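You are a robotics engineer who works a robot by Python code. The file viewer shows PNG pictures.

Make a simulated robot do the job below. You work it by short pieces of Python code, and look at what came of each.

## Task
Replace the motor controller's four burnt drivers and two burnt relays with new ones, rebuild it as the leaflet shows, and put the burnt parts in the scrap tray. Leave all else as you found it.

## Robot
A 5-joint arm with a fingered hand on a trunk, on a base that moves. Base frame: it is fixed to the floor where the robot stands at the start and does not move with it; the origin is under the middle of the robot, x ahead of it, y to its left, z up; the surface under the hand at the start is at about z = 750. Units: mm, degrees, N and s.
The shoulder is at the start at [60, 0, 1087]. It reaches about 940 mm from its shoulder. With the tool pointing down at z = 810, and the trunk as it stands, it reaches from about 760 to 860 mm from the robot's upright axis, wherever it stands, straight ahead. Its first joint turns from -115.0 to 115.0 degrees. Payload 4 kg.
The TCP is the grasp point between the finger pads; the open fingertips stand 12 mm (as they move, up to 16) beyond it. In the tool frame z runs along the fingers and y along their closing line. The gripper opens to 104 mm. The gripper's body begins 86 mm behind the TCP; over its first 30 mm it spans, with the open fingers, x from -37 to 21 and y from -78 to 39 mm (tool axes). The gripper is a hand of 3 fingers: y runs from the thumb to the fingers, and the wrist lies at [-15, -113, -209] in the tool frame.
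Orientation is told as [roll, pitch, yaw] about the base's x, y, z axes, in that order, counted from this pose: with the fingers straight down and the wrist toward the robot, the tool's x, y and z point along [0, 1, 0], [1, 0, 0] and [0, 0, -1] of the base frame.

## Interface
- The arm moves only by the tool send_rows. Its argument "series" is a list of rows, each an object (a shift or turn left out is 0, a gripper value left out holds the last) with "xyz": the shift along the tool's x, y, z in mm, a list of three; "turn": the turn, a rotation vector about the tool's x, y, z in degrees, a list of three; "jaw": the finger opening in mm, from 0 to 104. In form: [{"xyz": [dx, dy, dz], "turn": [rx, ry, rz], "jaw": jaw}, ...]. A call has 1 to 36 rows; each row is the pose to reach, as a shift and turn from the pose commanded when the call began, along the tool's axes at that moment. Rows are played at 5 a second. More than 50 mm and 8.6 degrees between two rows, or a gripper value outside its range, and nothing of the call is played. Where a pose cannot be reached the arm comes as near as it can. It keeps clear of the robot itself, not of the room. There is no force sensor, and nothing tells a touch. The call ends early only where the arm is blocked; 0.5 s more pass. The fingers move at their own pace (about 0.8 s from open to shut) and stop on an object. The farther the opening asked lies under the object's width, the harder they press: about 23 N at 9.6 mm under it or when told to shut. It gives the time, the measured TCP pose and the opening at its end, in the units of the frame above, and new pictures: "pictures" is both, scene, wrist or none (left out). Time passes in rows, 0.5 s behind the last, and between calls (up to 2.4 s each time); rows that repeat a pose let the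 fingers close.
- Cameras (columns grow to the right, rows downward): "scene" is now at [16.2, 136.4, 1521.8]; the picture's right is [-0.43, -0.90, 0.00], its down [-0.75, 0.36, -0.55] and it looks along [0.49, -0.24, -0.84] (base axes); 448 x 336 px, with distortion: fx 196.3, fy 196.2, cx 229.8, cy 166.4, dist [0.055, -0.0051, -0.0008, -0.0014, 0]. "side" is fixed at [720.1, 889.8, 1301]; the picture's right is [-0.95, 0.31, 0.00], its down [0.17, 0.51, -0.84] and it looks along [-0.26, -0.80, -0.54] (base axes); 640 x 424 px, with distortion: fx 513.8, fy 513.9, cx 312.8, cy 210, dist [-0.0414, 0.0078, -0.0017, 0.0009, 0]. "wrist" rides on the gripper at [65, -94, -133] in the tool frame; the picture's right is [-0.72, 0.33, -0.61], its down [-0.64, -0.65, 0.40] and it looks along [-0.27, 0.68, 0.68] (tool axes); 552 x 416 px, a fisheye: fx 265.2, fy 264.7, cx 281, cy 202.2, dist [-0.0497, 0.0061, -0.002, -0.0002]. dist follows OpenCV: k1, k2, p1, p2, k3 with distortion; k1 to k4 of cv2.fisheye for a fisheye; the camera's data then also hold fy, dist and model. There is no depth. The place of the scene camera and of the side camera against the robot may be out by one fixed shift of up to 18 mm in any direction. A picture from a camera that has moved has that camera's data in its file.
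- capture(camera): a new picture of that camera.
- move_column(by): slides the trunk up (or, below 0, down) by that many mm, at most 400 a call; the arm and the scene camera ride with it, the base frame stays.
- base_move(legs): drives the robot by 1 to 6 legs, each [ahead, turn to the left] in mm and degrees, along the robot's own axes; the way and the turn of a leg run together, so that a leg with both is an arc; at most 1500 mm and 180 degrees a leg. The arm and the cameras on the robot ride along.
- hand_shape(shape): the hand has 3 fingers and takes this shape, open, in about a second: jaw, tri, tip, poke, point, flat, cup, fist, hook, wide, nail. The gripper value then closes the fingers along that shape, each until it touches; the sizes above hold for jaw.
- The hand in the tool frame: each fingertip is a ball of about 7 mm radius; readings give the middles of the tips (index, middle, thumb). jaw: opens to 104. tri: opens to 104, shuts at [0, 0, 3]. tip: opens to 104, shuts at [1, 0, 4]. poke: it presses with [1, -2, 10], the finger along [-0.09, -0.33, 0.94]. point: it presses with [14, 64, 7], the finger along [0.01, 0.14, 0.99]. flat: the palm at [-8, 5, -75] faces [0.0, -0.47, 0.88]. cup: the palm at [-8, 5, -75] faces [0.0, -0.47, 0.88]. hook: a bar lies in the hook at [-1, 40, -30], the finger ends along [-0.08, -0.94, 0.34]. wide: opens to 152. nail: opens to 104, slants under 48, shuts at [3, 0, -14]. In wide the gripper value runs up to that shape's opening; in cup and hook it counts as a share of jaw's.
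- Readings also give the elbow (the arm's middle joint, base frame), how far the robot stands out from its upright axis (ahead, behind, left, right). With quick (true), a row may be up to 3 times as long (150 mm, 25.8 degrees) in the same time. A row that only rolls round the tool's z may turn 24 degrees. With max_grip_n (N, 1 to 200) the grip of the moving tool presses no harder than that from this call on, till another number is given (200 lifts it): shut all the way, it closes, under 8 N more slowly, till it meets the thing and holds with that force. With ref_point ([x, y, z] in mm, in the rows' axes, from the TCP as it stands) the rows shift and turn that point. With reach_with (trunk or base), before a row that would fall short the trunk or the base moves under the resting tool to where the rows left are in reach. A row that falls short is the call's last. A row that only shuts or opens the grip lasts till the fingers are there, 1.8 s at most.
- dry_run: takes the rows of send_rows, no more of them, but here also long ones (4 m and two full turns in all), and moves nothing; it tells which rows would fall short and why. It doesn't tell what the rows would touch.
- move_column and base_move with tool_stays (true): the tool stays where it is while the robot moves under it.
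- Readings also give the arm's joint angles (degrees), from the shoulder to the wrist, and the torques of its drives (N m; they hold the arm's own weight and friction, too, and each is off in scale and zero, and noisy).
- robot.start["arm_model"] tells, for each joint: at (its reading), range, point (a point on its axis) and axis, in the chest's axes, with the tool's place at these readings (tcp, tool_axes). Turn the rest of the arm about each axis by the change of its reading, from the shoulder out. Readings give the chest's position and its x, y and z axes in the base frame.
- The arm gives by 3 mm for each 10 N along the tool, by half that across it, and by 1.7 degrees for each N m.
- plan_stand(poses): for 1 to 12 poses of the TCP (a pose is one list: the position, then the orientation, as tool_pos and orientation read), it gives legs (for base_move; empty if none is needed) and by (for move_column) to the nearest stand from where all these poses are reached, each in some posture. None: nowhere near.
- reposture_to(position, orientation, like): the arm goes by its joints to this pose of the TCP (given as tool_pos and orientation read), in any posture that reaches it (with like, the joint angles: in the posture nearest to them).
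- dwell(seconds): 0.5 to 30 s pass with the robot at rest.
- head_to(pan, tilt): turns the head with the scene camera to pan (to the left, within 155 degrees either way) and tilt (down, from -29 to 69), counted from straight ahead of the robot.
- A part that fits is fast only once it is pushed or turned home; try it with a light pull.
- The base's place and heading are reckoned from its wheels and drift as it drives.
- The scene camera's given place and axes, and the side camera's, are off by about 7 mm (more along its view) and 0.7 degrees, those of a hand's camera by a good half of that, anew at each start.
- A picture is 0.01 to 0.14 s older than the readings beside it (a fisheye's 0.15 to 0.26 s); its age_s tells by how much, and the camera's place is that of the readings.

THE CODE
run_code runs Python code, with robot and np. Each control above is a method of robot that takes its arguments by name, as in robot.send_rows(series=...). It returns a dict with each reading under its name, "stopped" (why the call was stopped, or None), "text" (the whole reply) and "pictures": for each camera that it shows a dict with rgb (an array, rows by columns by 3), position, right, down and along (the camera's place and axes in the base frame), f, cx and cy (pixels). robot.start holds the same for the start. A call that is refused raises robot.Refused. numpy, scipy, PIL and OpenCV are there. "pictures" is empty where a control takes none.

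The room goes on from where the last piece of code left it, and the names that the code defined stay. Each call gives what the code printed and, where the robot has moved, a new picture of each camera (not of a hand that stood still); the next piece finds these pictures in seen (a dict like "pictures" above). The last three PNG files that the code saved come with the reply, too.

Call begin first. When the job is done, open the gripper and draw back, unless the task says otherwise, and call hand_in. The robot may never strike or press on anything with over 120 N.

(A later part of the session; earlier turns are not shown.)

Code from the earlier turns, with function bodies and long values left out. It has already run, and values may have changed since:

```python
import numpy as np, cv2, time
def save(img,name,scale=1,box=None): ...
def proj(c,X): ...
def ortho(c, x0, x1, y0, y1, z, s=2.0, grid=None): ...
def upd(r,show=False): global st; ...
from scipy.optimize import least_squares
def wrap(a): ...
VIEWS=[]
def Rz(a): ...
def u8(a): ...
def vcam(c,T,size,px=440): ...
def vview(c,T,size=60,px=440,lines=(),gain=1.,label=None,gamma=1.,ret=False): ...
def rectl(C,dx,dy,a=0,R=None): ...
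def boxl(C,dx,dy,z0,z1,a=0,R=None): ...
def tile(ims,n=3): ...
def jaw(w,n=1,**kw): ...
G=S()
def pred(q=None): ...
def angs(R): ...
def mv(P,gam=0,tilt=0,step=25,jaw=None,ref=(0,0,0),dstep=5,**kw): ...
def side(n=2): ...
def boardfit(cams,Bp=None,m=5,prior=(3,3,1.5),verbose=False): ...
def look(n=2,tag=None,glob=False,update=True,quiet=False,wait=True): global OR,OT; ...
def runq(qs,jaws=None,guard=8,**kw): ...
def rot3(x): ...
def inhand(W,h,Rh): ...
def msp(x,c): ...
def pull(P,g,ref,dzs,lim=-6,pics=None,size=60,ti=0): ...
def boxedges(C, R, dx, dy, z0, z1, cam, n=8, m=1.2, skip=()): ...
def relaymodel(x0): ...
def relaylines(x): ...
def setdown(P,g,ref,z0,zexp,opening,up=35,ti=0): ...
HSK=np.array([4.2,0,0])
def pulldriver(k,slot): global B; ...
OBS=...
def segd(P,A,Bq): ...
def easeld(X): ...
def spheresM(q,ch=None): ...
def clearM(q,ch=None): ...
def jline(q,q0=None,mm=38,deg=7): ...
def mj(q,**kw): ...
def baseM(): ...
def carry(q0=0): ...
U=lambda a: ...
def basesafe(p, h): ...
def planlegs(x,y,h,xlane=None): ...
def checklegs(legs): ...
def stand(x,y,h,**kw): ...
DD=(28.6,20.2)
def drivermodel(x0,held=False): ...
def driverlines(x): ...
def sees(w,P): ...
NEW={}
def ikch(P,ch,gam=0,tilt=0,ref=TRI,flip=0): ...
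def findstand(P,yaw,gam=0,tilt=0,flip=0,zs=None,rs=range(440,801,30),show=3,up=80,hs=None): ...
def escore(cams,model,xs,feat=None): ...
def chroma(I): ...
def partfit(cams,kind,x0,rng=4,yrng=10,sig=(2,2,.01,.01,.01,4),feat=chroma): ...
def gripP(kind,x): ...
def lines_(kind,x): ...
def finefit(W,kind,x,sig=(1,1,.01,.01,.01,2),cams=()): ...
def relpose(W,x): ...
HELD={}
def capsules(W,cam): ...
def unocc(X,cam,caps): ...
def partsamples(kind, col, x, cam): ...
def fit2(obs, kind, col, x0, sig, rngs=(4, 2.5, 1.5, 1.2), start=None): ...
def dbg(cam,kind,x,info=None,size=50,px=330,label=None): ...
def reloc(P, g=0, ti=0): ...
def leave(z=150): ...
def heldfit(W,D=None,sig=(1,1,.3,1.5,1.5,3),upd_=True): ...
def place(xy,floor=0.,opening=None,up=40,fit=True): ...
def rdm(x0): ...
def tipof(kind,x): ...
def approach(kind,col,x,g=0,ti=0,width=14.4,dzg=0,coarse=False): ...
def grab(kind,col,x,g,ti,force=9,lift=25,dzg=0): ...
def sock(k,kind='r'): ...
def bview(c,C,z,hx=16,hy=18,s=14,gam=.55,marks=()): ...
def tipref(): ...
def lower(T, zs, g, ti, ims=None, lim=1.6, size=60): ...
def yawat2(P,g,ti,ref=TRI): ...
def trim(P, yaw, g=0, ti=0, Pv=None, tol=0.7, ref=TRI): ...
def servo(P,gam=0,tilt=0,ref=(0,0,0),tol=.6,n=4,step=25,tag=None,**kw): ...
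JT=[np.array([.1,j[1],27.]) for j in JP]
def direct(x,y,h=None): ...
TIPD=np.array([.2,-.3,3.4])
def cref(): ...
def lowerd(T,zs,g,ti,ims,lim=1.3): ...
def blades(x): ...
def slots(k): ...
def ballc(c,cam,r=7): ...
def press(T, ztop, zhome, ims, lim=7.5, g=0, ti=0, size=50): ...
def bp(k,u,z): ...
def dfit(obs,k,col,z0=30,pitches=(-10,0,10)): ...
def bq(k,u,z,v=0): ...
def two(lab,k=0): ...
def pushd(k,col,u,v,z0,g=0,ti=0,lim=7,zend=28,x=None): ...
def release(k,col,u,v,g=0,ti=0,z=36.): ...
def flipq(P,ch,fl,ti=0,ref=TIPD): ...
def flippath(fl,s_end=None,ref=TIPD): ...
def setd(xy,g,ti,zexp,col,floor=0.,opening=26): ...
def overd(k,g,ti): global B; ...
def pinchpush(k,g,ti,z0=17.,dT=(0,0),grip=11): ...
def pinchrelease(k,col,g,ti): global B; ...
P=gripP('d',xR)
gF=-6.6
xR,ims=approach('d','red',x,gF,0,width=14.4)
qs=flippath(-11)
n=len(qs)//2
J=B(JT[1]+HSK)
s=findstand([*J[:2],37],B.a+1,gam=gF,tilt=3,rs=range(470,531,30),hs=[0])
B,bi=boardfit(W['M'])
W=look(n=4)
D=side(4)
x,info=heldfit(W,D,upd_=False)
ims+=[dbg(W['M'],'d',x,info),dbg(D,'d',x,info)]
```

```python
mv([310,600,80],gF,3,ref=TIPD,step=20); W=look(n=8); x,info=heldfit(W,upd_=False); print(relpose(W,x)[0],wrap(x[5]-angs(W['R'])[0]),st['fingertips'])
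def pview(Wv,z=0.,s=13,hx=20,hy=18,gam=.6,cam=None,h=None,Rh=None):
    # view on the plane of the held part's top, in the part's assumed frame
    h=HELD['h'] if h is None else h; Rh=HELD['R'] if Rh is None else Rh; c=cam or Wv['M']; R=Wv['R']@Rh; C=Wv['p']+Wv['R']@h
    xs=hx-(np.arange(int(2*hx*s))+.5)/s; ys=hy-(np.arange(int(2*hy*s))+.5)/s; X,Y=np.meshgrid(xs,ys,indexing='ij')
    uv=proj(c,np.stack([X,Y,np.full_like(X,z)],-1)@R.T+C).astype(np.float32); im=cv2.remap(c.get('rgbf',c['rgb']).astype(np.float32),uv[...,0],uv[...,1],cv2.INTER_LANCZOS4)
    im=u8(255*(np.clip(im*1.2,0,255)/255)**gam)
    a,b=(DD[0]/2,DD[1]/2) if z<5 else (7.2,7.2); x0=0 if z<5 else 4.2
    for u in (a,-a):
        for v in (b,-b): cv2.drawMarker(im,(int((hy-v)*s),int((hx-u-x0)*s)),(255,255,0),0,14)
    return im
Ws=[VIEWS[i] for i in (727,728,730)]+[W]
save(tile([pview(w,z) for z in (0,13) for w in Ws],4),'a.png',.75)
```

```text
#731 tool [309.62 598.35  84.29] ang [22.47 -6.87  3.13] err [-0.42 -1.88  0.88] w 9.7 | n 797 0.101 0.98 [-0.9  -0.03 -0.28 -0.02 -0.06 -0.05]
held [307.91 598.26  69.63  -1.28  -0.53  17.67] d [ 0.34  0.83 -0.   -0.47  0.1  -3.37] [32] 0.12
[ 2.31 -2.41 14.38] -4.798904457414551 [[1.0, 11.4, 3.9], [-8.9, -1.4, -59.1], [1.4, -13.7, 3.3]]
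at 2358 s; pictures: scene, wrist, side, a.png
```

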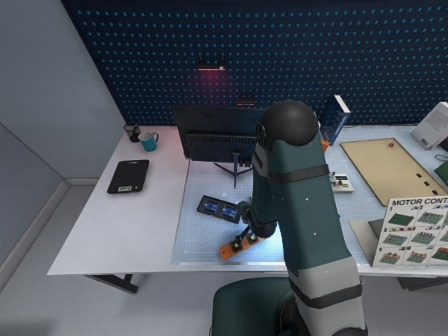

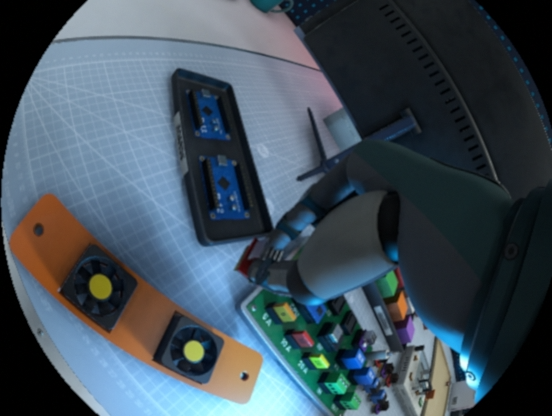

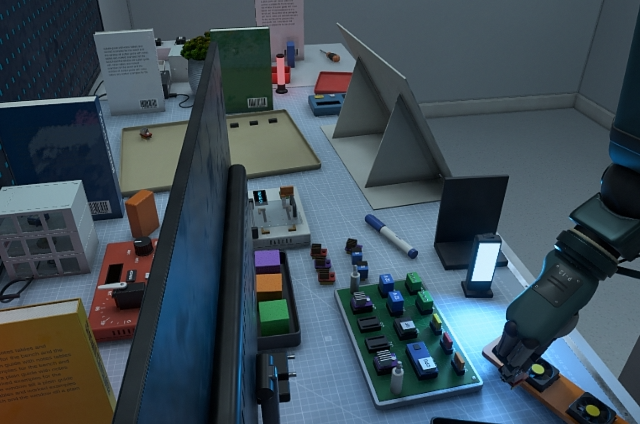

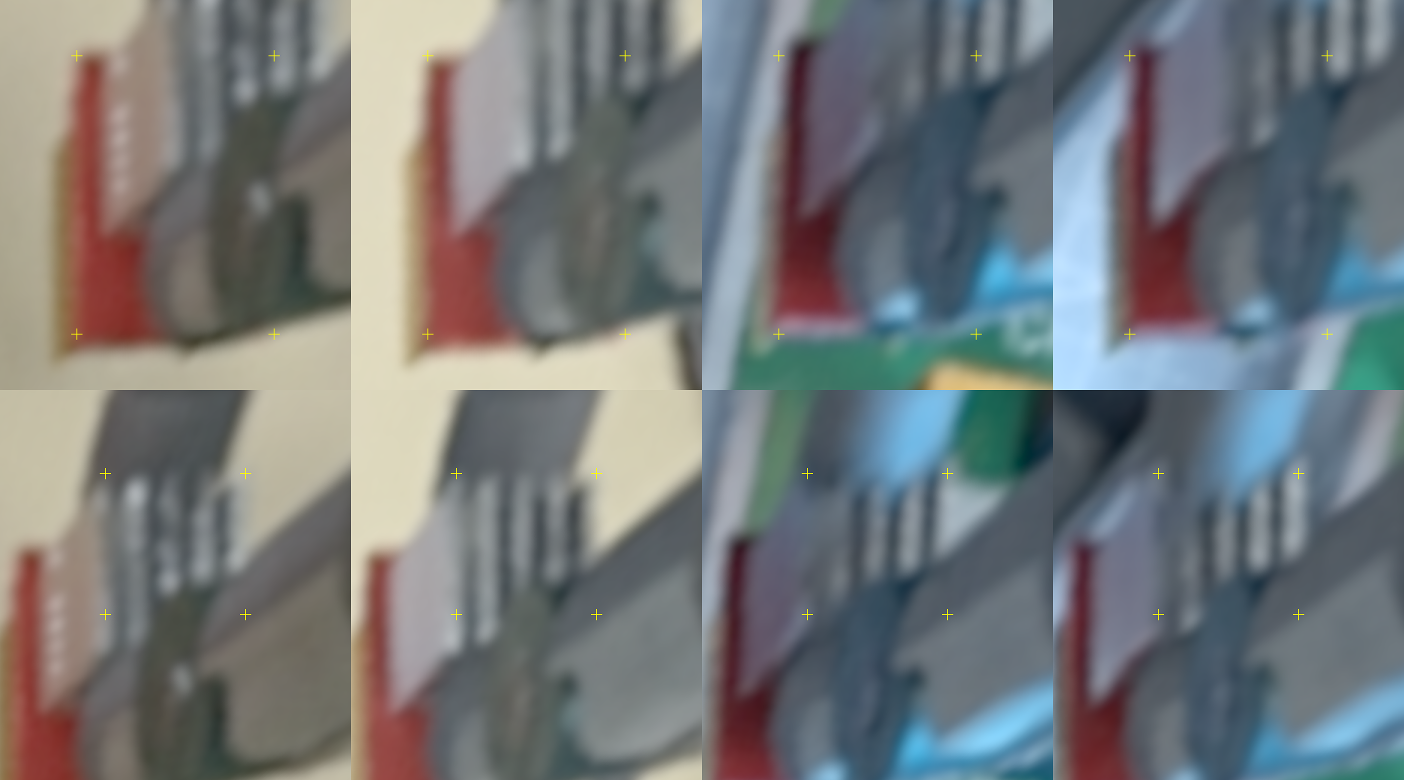

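```python
HELD['h']=HELD['h']+[0,1.2,0]; g,ti=gF,2.5
mv([370,500,150],g,ti,ref=TIPD); J=B(JT[1]+HSK); trim([*J[:2],37],B.a+1.2,g,ti,Pv=[370,500,150],ref=TIPD)
W,x0,x=overd(1,g,ti); D=side(8)
def blades(x):
    R=rot3(x[3:6]); return [(np.array([x[:3]+R@[u,s*7.4,w] for u,w in ((-11,-4),(-11,-10.6),(11,-10.6),(11,-4))]),(255,128,0)) for s in (1,)]
J=B(JT[1]); ims=[vview(c,[*J[:2],38],55,520,gamma=.5,gain=1.2,lines=l) for c in (W['M'],D) for l in ([],driverlines(x0)+blades(x0)+slots(1))]
save(tile(ims,2),'a.png')
```

```text
trim -1.44 [[0, 11.354262361600997]] (146, 'monitor', 1) 202
global (np.float64(3.552713678800501e-15), array([ 0.2, -0.4]), [array([2.6, 1.3, 1.1, 1.3, 1.2], dtype=float32), array([3.7, 2. , 1.9, 2. , 1.9], dtype=float32)], np.float64(0.0168), 57375)
base [-106.74  500.41   10.9 ] yaw left -0.12227123332141332
Pose(432.87,456.09,1.65) {'n': 14, 'med': 0.07}
held [432.99 470.95  50.57  -0.55   4.21   2.03] d [-0.39 -0.73  0.04  0.34  4.23  0.57] [30, 12] 0.26
before [433.38 471.68  50.52  -0.9   -0.02   1.45] tip [432.22 470.82  39.99] [432.42 475.11  27.  ] [ 2.88 -6.93  2.52] [ 0.97 -2.26 14.44] [ 1.68 -1.84 14.42] [0.34 0.21 0.29 1.54 1.22 0.98] (79, 'monitor', 1)
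at 2367 s; pictures: scene, wrist, side, a.png
```

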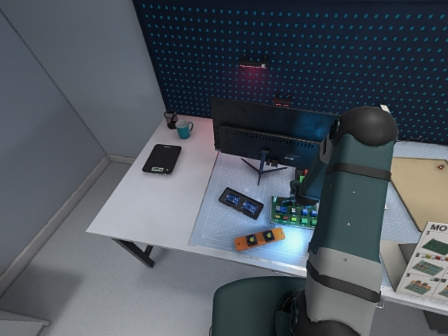

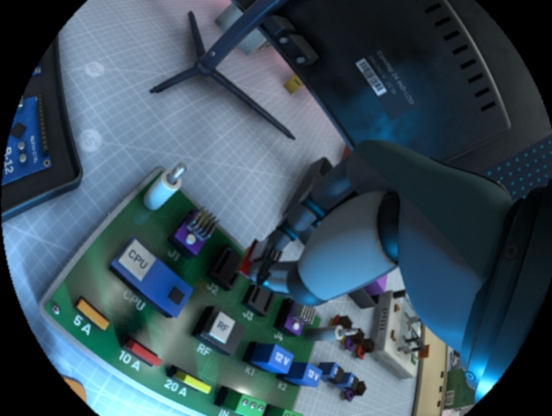

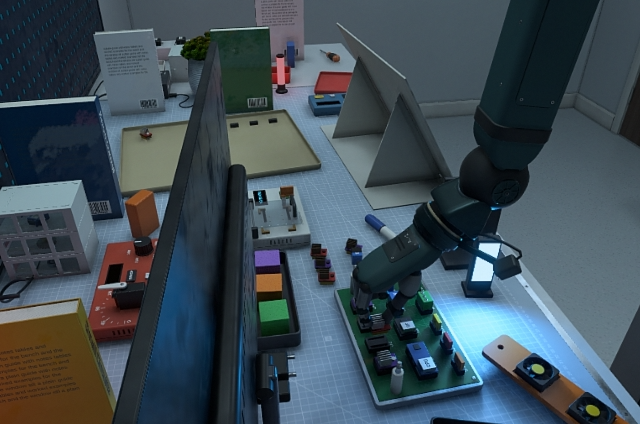

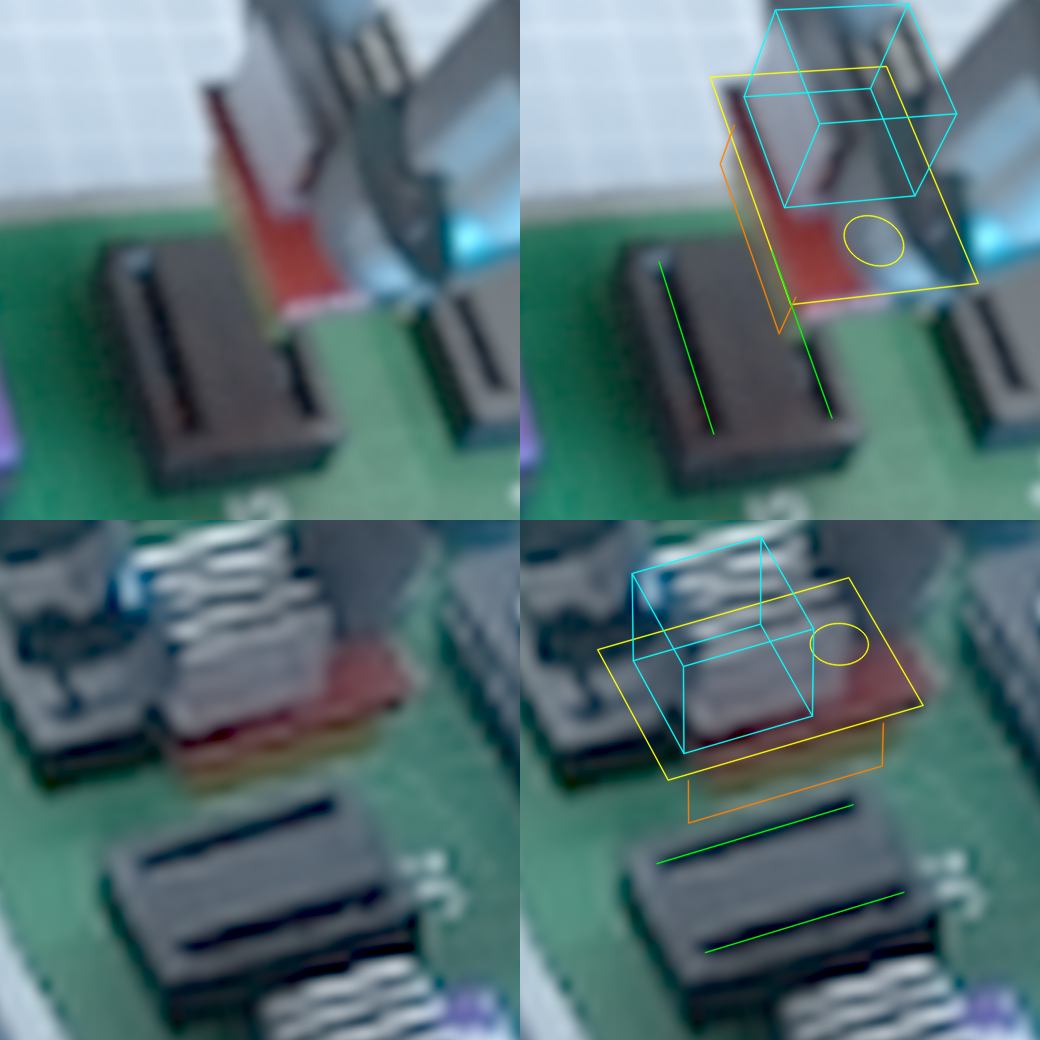

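```python
for dz in (1.5,2.5,3.5):
    xs=x0+[-1.5,-.3,dz,0,0,0]; x,info=fit2([(W['M'],W,None),(D,W,None)],'d','red',xs,(1.5,1.5,1.5,2,2,1.5),rngs=(2,1.5,1.2)); print(dz,x,info['n'],info['med'],relpose(W,x)[0])
x,info=fit2([(W['M'],W,None),(D,W,None)],'d','red',x0+[-1.5,-.3,2.5,0,0,0],(1.5,1.5,1.5,2,2,1.5),rngs=(2,1.5,1.2))
ims=[vview(c,x[:3],42,520,gamma=.5,gain=1.2,lines=l) for c in (W['M'],D) for l in ([],driverlines(x)+blades(x)+slots(1))]
save(tile(ims,2),'a.png')
```

```text
1.5 [431.85 471.68  52.01  -0.72   5.09   1.63] [30, 16] 0.29 [ 1.57 -3.3  12.86]
2.5 [431.91 471.75  52.19  -1.28   5.18   1.71] [27, 16] 0.27 [ 1.61 -3.23 12.69]
3.5 [432.11 472.19  53.    -1.38   1.38   3.43] [25, 16] 0.21 [ 1.94 -2.98 11.84]
at 2367 s; pictures: a.png
```

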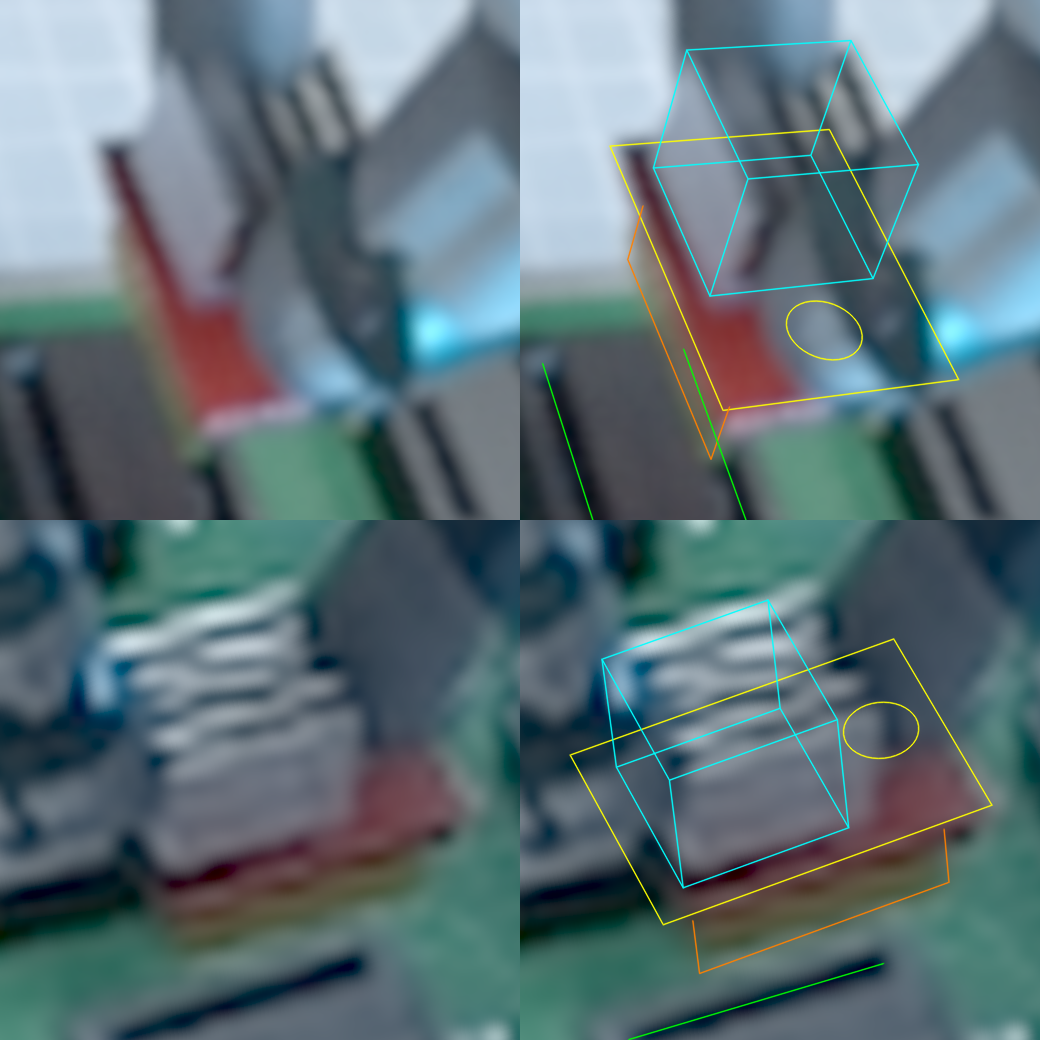

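```python
vW=vcam(W['M'],x[:3],42,520); vD=vcam(D,x[:3],42,520)
pts=[(vW,(14.3,10.1,0),(105,145)),(vW,(-14.3,10.1,0),(200,415)),(vW,(-11,7.4,-10.6),(190,460)),(vW,(11,7.4,-10.6),(112,262)),(vW,(-5.3,7.0,0),(185,300)),(vW,(11.4,7.0,12.6),(168,55)),
     (vD,(11.4,7.0,12.6),(168,250)),(vD,(-5.3,7.0,12.6),(362,188)),(vD,(11.4,7.0,0),(170,352)),(vD,(-5.3,7.0,0),(355,295)),(vD,(11.4,-7.0,12.6),(108,120)),(vD,(-5.3,-7.0,12.6),(300,65)),(vD,(-14.3,10.1,0),(468,285)),(vD,(11,7.4,-10.6),(188,428)),(vD,(-11,7.4,-10.6),(425,368))]
def ptfit(pts,x):
    f=lambda y:np.concatenate([(proj(v,y[:3]+rot3(y[3:])@np.array(p))-np.array(u))/12.4 for v,p,u in pts])
    s=least_squares(f,x,loss='soft_l1',f_scale=.4); print(s.x,f(s.x).reshape(-1,2).round(1).tolist()); return s.x
xm=ptfit(pts,x); print(relpose(W,xm)[0],angs(W['R']),'tip',tipof('d',xm))
def dl2(x):
    R=rot3(x[3:6]); C=np.array(x[:3]); return [rectl(C,*DD,R=R)]+[(l,(0,255,255)) for l in boxl(C+R@[3.05,0,0],16.7,14,0,12.6,R=R)]+blades(x)
save(tile([vview(c,x[:3],42,520,gamma=.5,gain=1.2,lines=dl2(xm)) for c in (W['M'],D)],2),'a.png')
```

```text
[430.98 472.02  53.35  -3.9    2.67  -0.1 ] [[-0.6, -0.4], [-0.3, 0.2], [0.1, -0.0], [0.4, -0.9], [1.3, 1.6], [0.2, -0.2], [-0.3, -0.1], [0.0, 0.1], [-0.1, -0.1], [0.7, -0.2], [-0.3, 0.4], [-0.0, 0.1], [1.2, 0.2], [-0.7, 0.7], [0.6, -0.7]]
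[ 1.78 -4.09 11.46] [ 2.88 -6.93  2.52] tip [430.49 471.3   42.78]
at 2367 s; pictures: a.png
```

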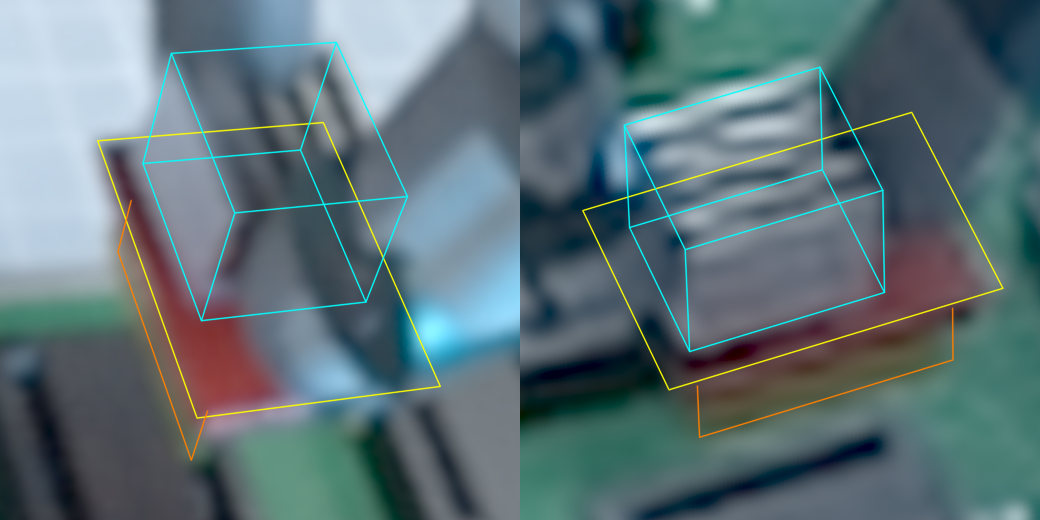

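```python
HELD['h'],HELD['R']=relpose(W,np.r_[431.5,471.9,53,-1,1,1.5])
ht=tipref(); mv([*J[:2],85],g,ti,ref=ht,step=15); S2=(318,660); mv([370,580,110],g,ti,ref=TIPD); mv([*S2,80],g,ti,ref=TIPD); W=look()
xR,ims=setd(S2,g,ti,18.6,'red'); save(tile(ims,2),'a.png')
s1=findstand(gripP('d',xR),xR[5],rs=[430],hs=[0]); J=B(JT[1]+HSK); s2=findstand([*J[:2],37],B.a,rs=[490],hs=[0],tilt=3); print(baseM())
```

```text
#735 tool [316.79 662.44  82.73] ang [28.97 -6.33  2.79] err [-1.25  2.2  -0.68] w 9.9 | n 705 0.11 0.99 [-0.14 -0.27 -0.46 -0.1   0.03  0.03]
#736 servo [318.  660.   25.6] e [ 0.74 -0.58  0.36] ang [28.77 -6.44  2.3 ] it 1 w 10.1 n 590 0.99
  cmd 20.6 at 22.41
  cmd 19.1 at 21.73
placed [320.22 653.74  10.55  -0.     0.    42.49] d [ 4.26 -4.44 -0.05 -0.    0.   14.75] [49, 60] 0.29
   430 425 [-43.6 355.4   0. ] (165, 'lamp', 8) 143 [  2.  55.   0. 128.   0. -40.  -0.] 44.5
   490 425 [-112.5  446.3    0. ] (76, 'monitor', 1) 225 [  2.  54.   0. 121.   0. -35.  -0.] 3.4
[-106.74  500.41   10.9 ]
at 2383 s; pictures: scene, wrist, side, a.png
```

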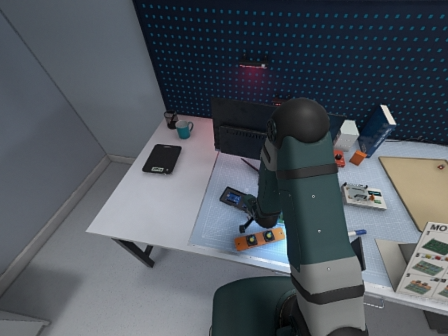

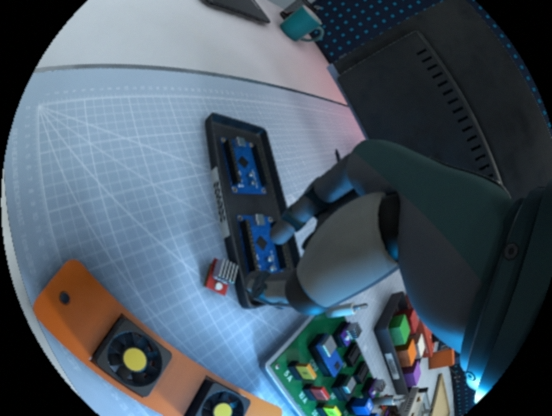

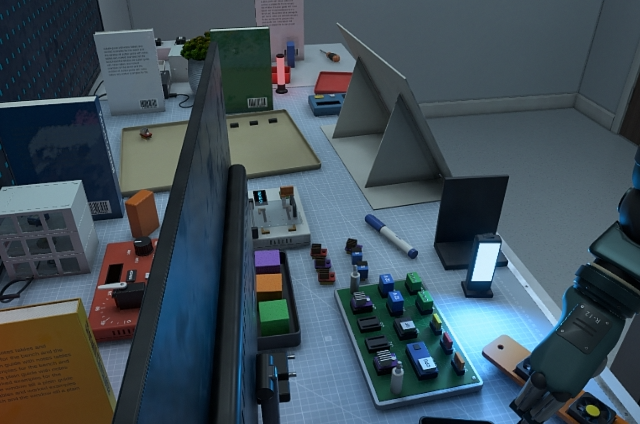

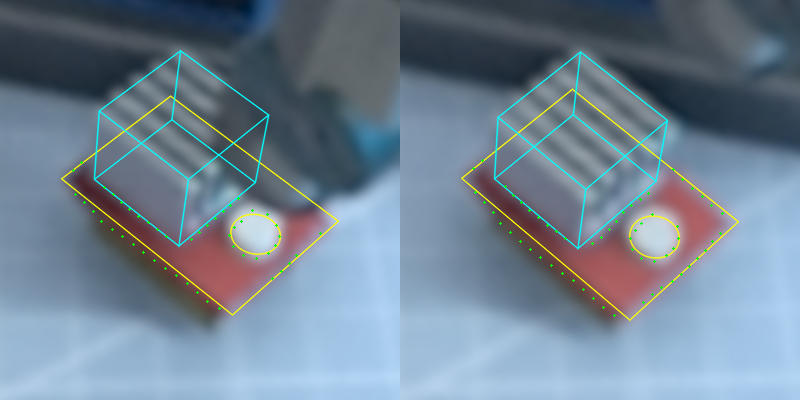

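```python
W=look(n=4,quiet=True)
ims=[ortho(w['M'],290,450,590,830,14,2.6,grid=20) for w in (VIEWS[731],W)]
ims+=[np.uint8(np.abs(ims[0].astype(int)-ims[1].astype(int)).clip(0,127)*2)]
ims+=[ortho(VIEWS[737]['M'],290,450,590,830,14,2.6,grid=20)]
save(tile(ims,2),'a.png')
```

```text
at 2383 s; pictures: scene, wrist, side, a.png
```

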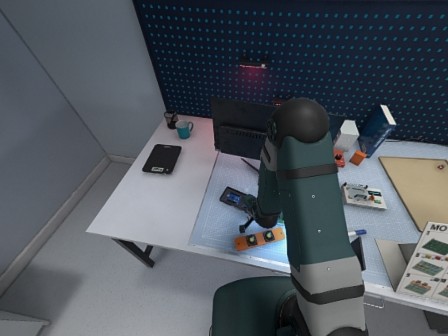

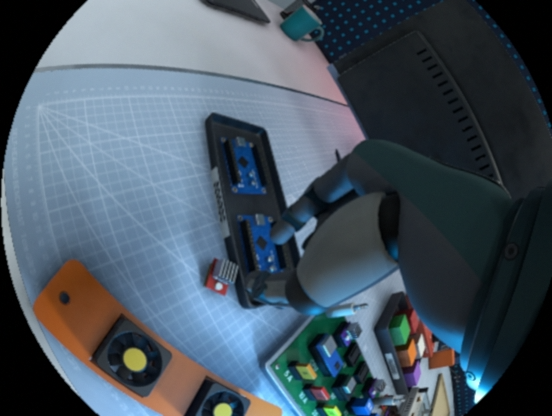

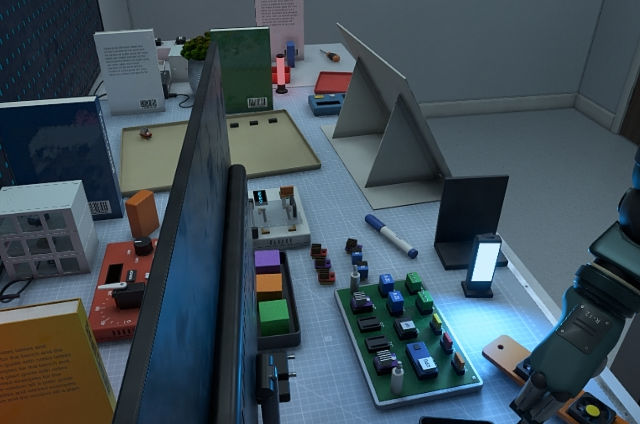

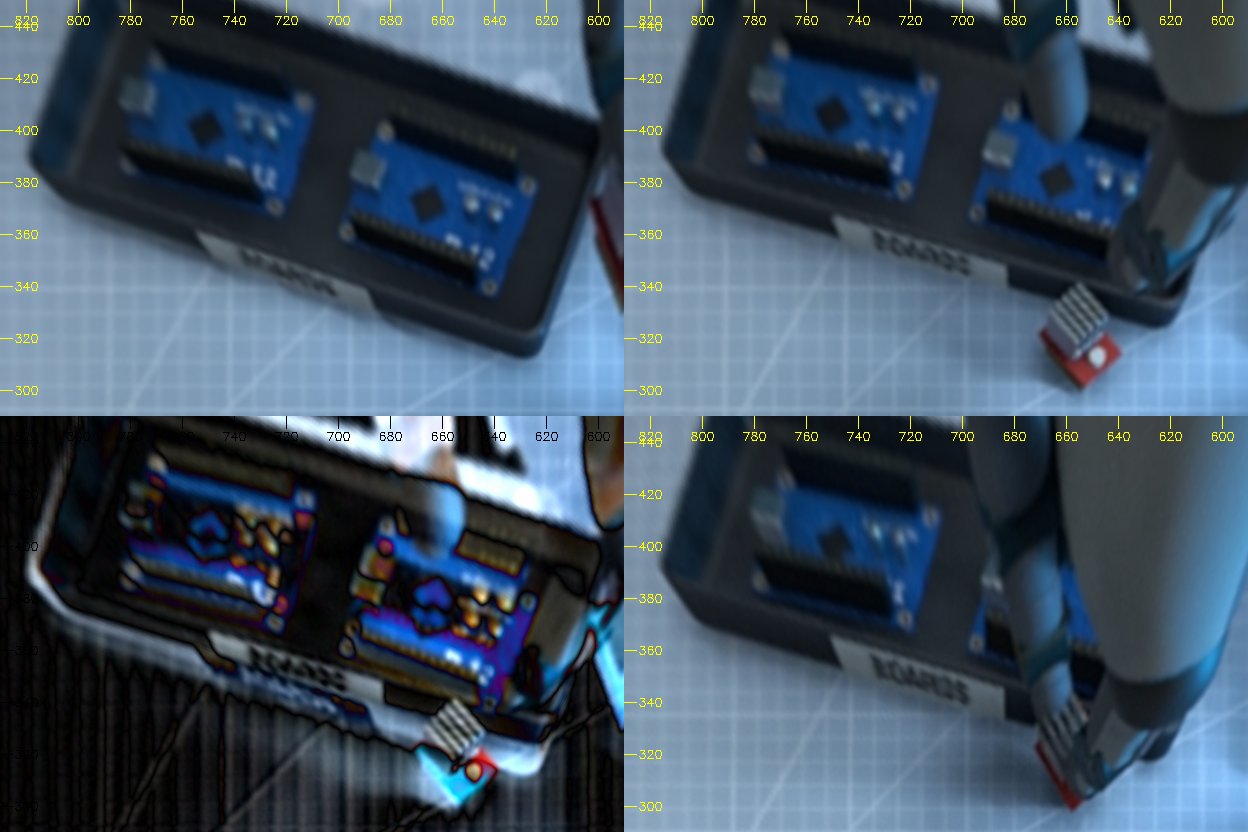

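```python
mv([300,690,110],0,0,ref=TIPD); Wa=look(n=4,quiet=True); mv([330,600,120],0,0,ref=TIPD); Wb=look(n=4,quiet=True)
ims=[ortho(w['M'],305,385,610,760,z,4,grid=10) for z in (12,17,22) for w in (Wa,Wb)]
ims=[u8(255*(i/255.)**.6) for i in ims]
save(tile(ims,2),'a.png'); print(Wa['M']['position'],Wb['M']['position'])
```

```text
[191.56 708.29 244.85] [228.14 643.65 253.78]
at 2387 s; pictures: scene, wrist, side, a.png
```

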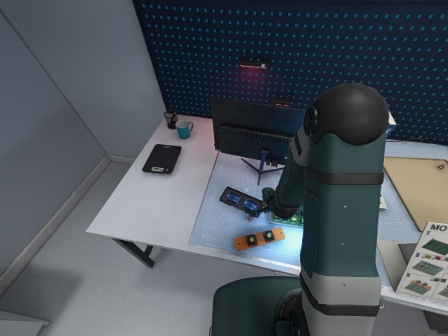

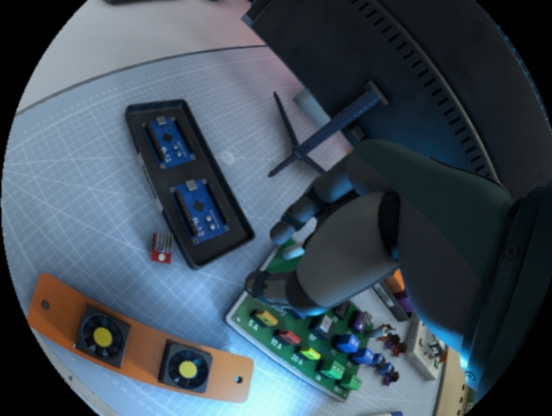

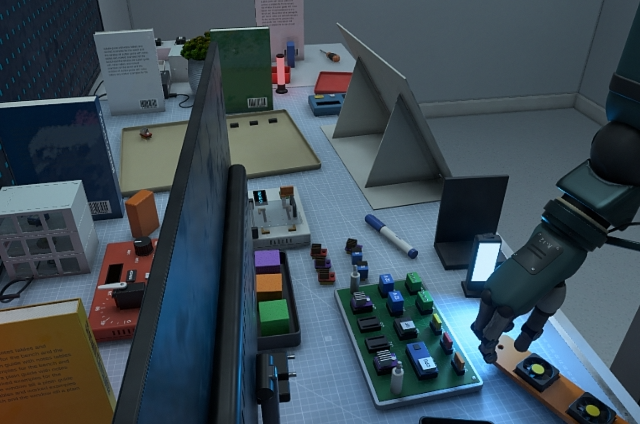

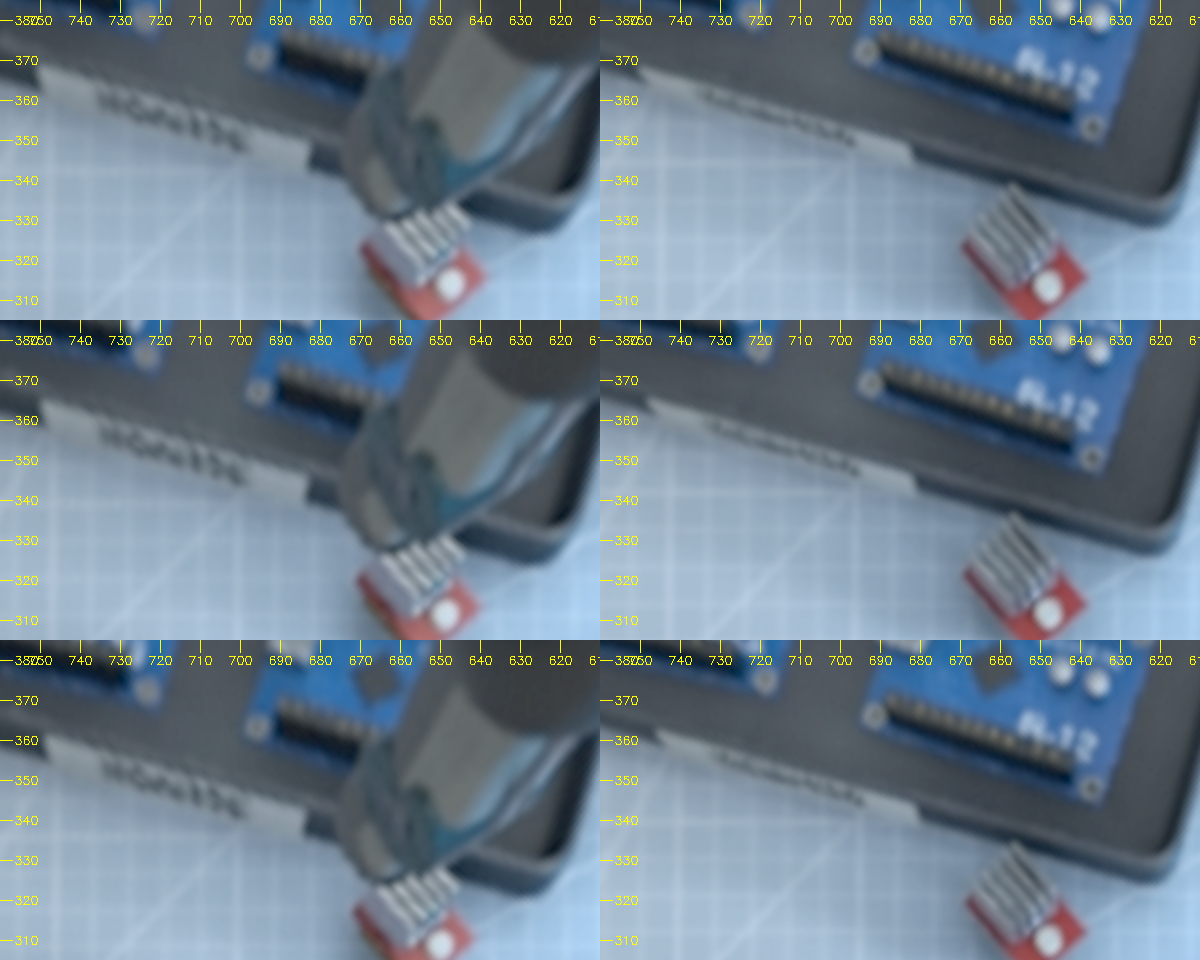

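```python
OBS.append(('boards',(332,605,0),(460,815,18)))
carry(); stand(-62,338,0); W=reloc([300,690,140]); OBS.pop(); print(yawat2(gripP('d',xR),0,0,TIPD),xR[5],clearM(G.q))
```

```text
legs [[-110.3, 0.0], [0.0, -100.9], [141.6, 0.0], [0.0, 90.0], [153.0, 0.0]] (112, 'easel', 0) 140 [-62. 338.   0.]
global (np.float64(0.1000000000000032), array([0.5, 0.6]), [array([1.8, 1.2, 0.7, 0.5, 1. ], dtype=float32), array([2.3, 0.8, 0.8, 1.1, 1.2], dtype=float32)], np.float64(0.0085), 92665)
#744 tool [298.26 688.62 139.04] ang [47.34 -0.09 -0.08] err [ 0.   -0.03 -0.03] w 27.3 | n 775 0.112 0.98 [ 0.13  0.06 -1.07  0.   -0.04  0.01]
base [-67.22 335.43   0.56]
42.18655425246087 42.48565368444514 (219, 'monitor', 3)
at 2406 s; pictures: scene, wrist, side
```

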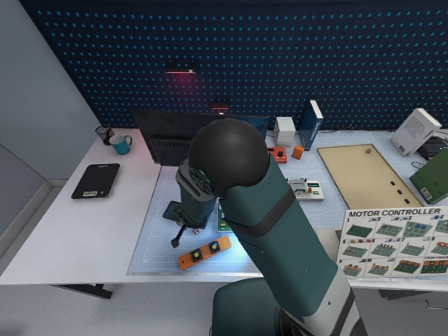

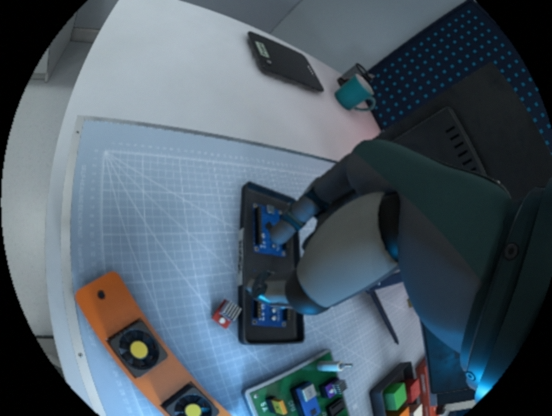

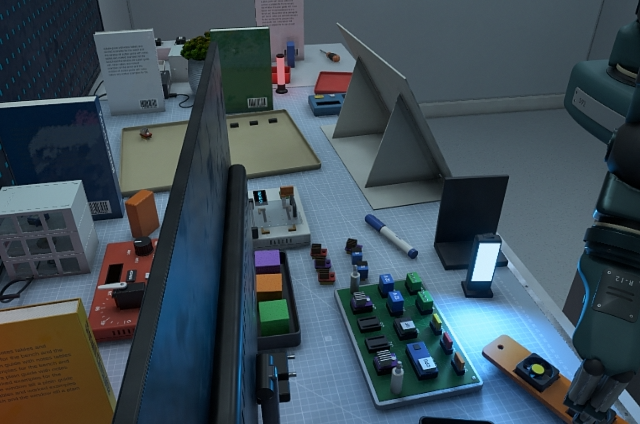

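```python
HSX=2.7
def gripP(kind,x): return np.array(x[:3])+(Rz(x[5])@[HSX,0,10.2] if kind=='d' else np.array([0,0,-5.8]))
g=0
xR,ims=approach('d','red',xR,g,0,width=11.5)
W0_=look(quiet=True,n=3,update=False); ims.append(pview(W0_,h=relpose(W0_,xR)[0],Rh=relpose(W0_,xR)[1],s=8.25,hx=20,hy=20))
ims+=grab('d','red',xR,g,0,force=7); HSX=3.8
W=look(quiet=True,n=5,update=False); ims.append(pview(W,s=8.25,hx=20,hy=20)); print(st['fingertips'])
save(tile(ims,3),'a.png')
```

```text
part [320.22 653.85  10.52  -0.     0.    41.24] [54, 49] 0.28 hand yaw 42.14346831674054 (176, 'lamp', 7)
#748 servo [322.25 655.63  33.72] e [ 0.24  0.39 -0.38] ang [42.15  0.04  0.06] it 2 w 22.7 n 501 0.98
part [320.15 653.93  10.52  -0.     0.    41.22] [31] 0.2
#750 servo [322.18 655.71  20.72] e [ 0.44 -0.38  0.46] ang [42.31 -0.12 -0.29] it 1 w 22.7 n 465 0.99
tips [[18.0, -0.8, -0.0], [-2.7, -9.3, 51.8], [-18.6, -2.3, 1.7]] (163, 'lamp', 8)
gripped [321.06 654.81  10.51  -0.07   2.13  43.35] d [ 0.92  0.87 -0.01 -0.07  2.13  2.13] [31] 0.22 13.5 [[0.9, 13.7, 3.7], [-7.5, -3.6, -58.3], [0.6, -13.6, 2.6]]
held [320.66 654.64  35.16  -0.04   1.78  42.96] d [ 0.05  0.05 -0.01  0.02 -0.31 -0.41] [31] 0.21
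in hand [ 0.87 -1.62 13.96] yaw off 0.6378907468983073 13.4
[[0.7, 14.0, 3.6], [-7.5, -3.6, -58.3], [0.9, -11.4, 3.2]]
at 2420 s; pictures: scene, wrist, side, a.png
```

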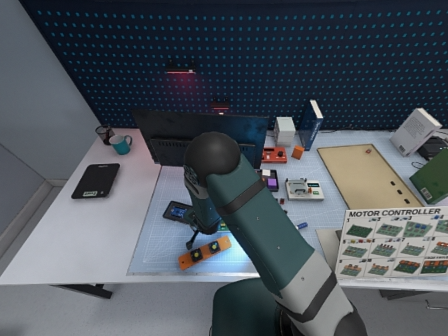

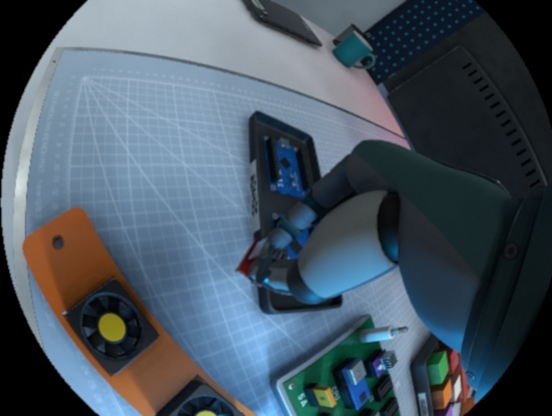

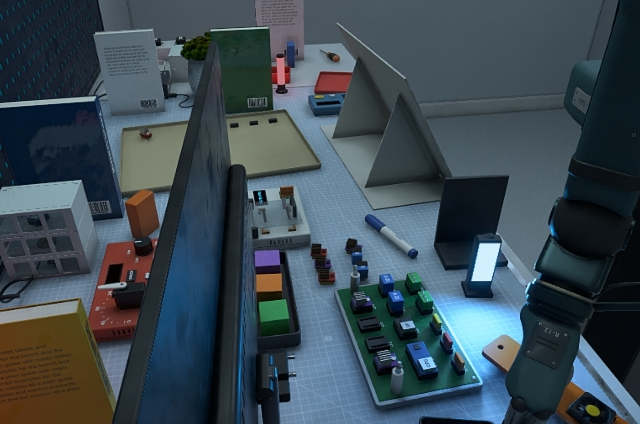

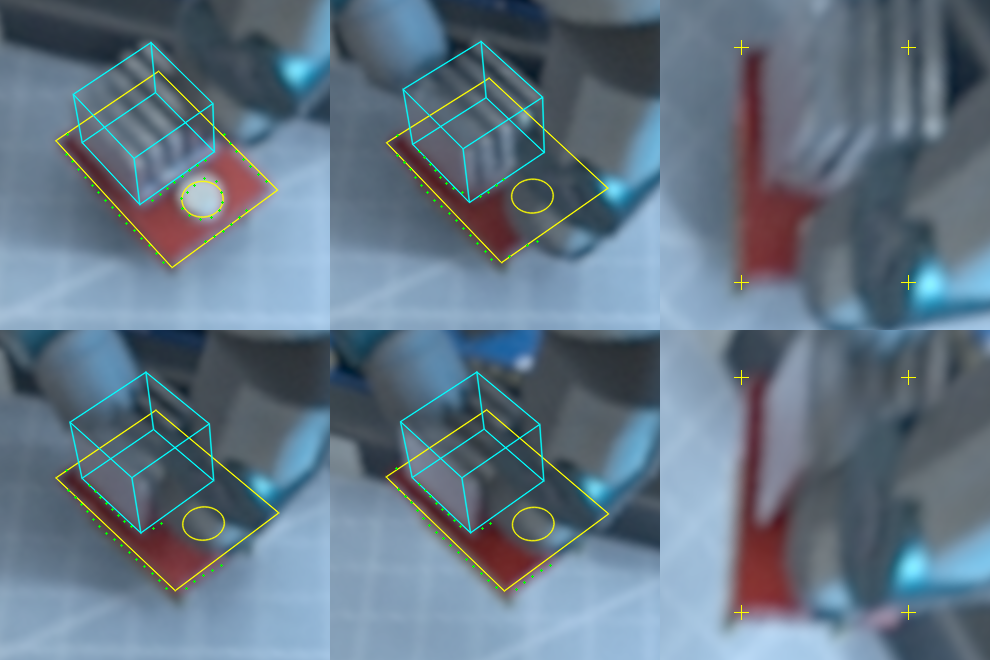

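```python
leave(130); carry(); direct(-150,404,0); g,ti=0,2; W=reloc([380,480,150],g,ti); B,bi=boardfit(W['M']); J=B(JT[2]+HSK)
trim([*J[:2],37],B.a-.4,g,ti,Pv=[380,480,150],ref=TIPD)
W,x0,x=overd(2,g,ti); D=side(8); J=B(JT[2])
def dl2(x):
    R=rot3(x[3:6]); C=np.array(x[:3]); return [rectl(C,*DD,R=R)]+[(l,(0,255,255)) for l in boxl(C+R@[3.6,0,0],15.6,14,0,12.6,R=R)]+blades(x)
ims=[vview(c,x0[:3]-[0,0,5],50,520,gamma=.5,gain=1.2,lines=l) for c in (W['M'],D) for l in ([],dl2(x0)+slots(2))]
save(tile(ims,2),'a.png')
```

```text
legs [[0.0, -40.2], [-107.5, 0.0], [0.0, 39.6]] (79, 'easel', 0) 90 [-150.  404.    0.]
global (np.float64(0.20000000000000373), array([ 0.5, -3.2]), [array([2.8, 1.4, 1.3, 1.3, 1.3], dtype=float32), array([3.3, 1.7, 1.6, 2. , 1.8], dtype=float32)], np.float64(0.0165), 60528)
#755 tool [382.77 481.85 155.31] ang [ 8.06 -0.2   2.2 ] err [ 0.   -0.03 -0.  ] w 11.8 | n 1704 0.132 0.98 [-0.92 -0.27  0.52  0.   -0.11 -0.01]
base [-147.76  403.72   -1.38]
trim -0.91 [[0, 8.37921180759502]] (132, 'lamp', 2) 224
global (np.float64(3.552713678800501e-15), array([1.2, 0.3]), [array([2.9, 1.3, 1.3, 1.2, 1.3], dtype=float32), array([3.6, 1.9, 1.9, 2.3, 2. ], dtype=float32)], np.float64(0.0174), 60725)
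base [-148.78  403.55    7.12] yaw left 0.03717083896344775
Pose(432.90,456.05,1.67) {'n': 16, 'med': 0.06}
held [432.64 437.77  47.73  -0.1    4.07   1.93] d [-1.07 -0.2   1.32 -0.13  4.79  0.09] [29, 31] 0.22
before [433.71 437.97  46.41   0.03  -0.72   1.85] tip [431.89 437.73  37.16] [433.55 437.02  27.  ] [ 1.21 -0.01  2.27] [ 0.69 -2.64 12.59] [ 0.87 -1.62 13.96] [0.23 0.19 0.39 1.48 1.31 0.9 ] (79, 'monitor', 1)
at 2441 s; pictures: scene, wrist, side, a.png
```

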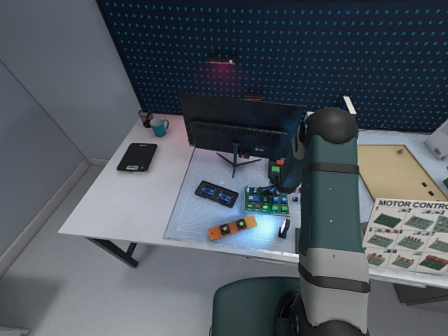

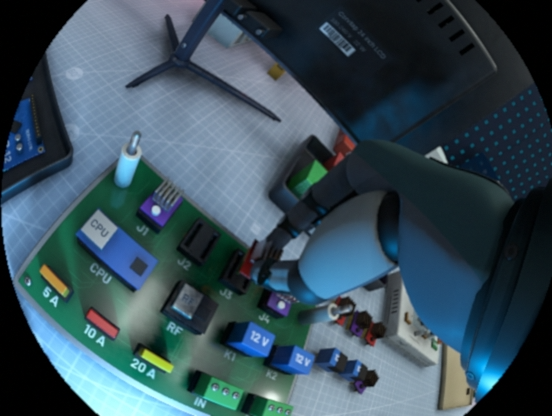

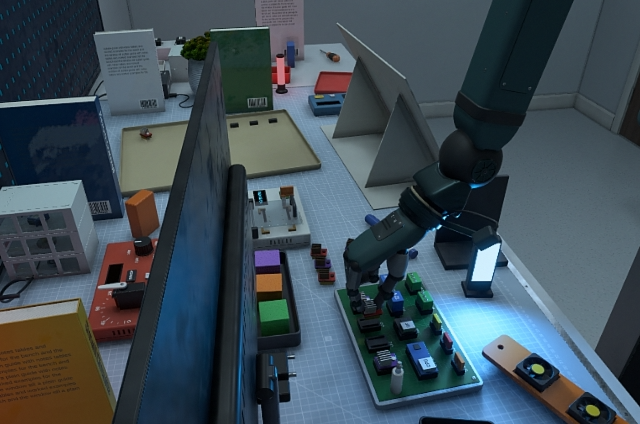

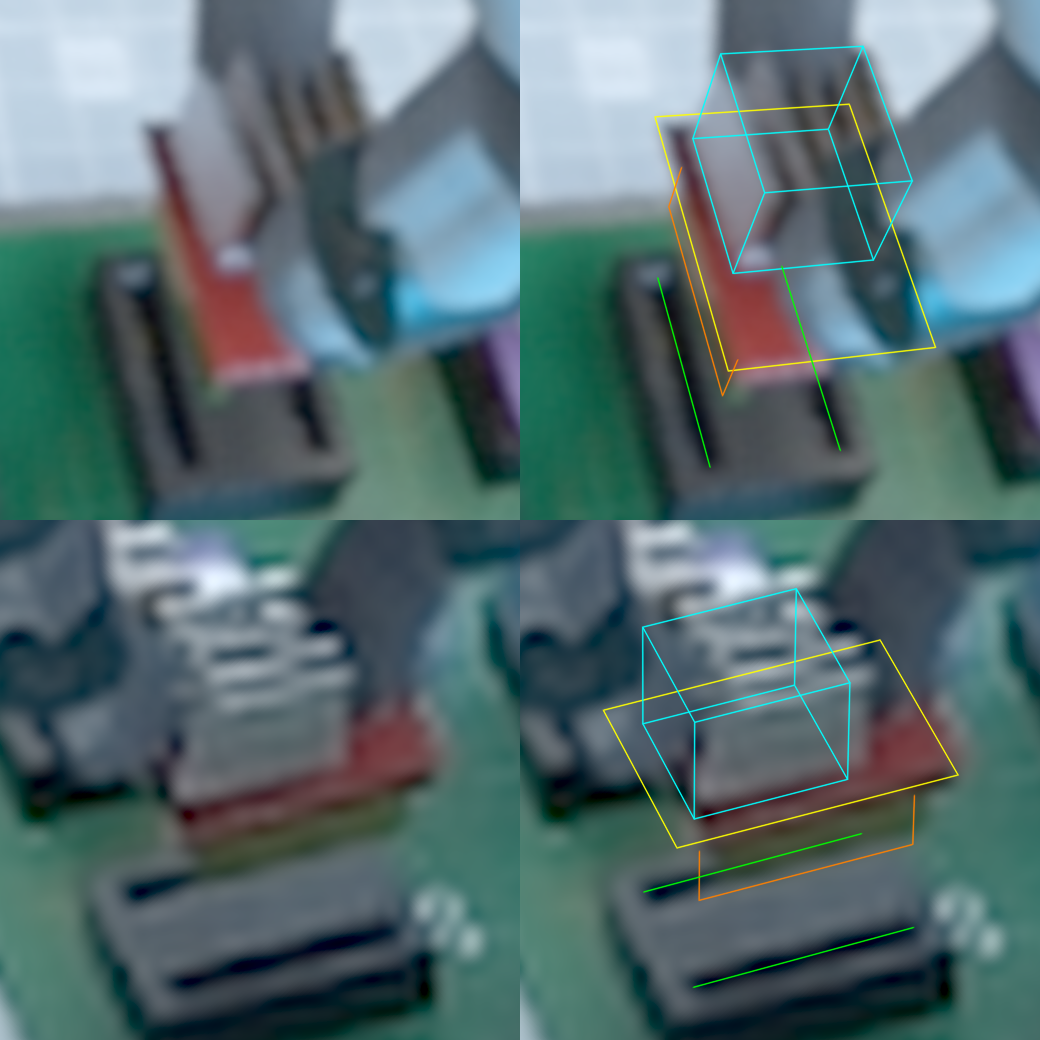

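```python
HELD['h'],HELD['R']=relpose(W,x0+[-1.8,-.25,1.2,0,0,0]); ht=tipref(); J=B(JT[2])
W=servo(np.array([*J[:2],26.]),g,ti,ref=ht,tol=(.45,.4,1),n=6,step=4); D=side(6); x0=inhand(W,HELD['h'],HELD['R'])
save(tile([vview(c,x0[:3]-[0,0,5],50,480,gamma=.5,gain=1.2,lines=dl2(x0)+slots(2)) for c in (W['M'],D)],2),'b.png')
ims=[]; W,x=lowerd(J[:2],[24.3,22.8,21.3,19.8,18.3],g,ti,ims,lim=1.9)
save(np.hstack(ims),'a.png')
```

```text
#760 servo [433.55 437.02  26.  ] e [0.1  0.03 0.59] ang [ 1.21 -0.07  1.76] it 2 w 13.2 n 1214 0.97
cmd 24.3 hand e [0.14 1.28 0.76] at 25.1 part [433.9 438.   35.6  -0.1   3.2   1.2] w 12.7 Pose(432.87,456.06,1.66) 15
cmd 22.8 hand e [0.28 1.2  1.24] at 24.0 part [434.  437.6  34.6  -0.4   4.5   1.5] w 12.7 Pose(432.88,456.03,1.67) 15
cmd 21.3 hand e [0.33 1.52 1.37] at 22.7 part [434.2 437.8  33.4  -0.1   2.5   3.3] w 12.9 Pose(432.89,456.03,1.67) 15
cmd 19.8 hand e [-0.44  1.29  1.98] at 21.8 part [433.9 437.7  32.6   0.1   2.4   1.7] w 11.0 Pose(432.89,456.02,1.68) 15
at 2449 s; pictures: scene, wrist, side, b.png, a.png
```

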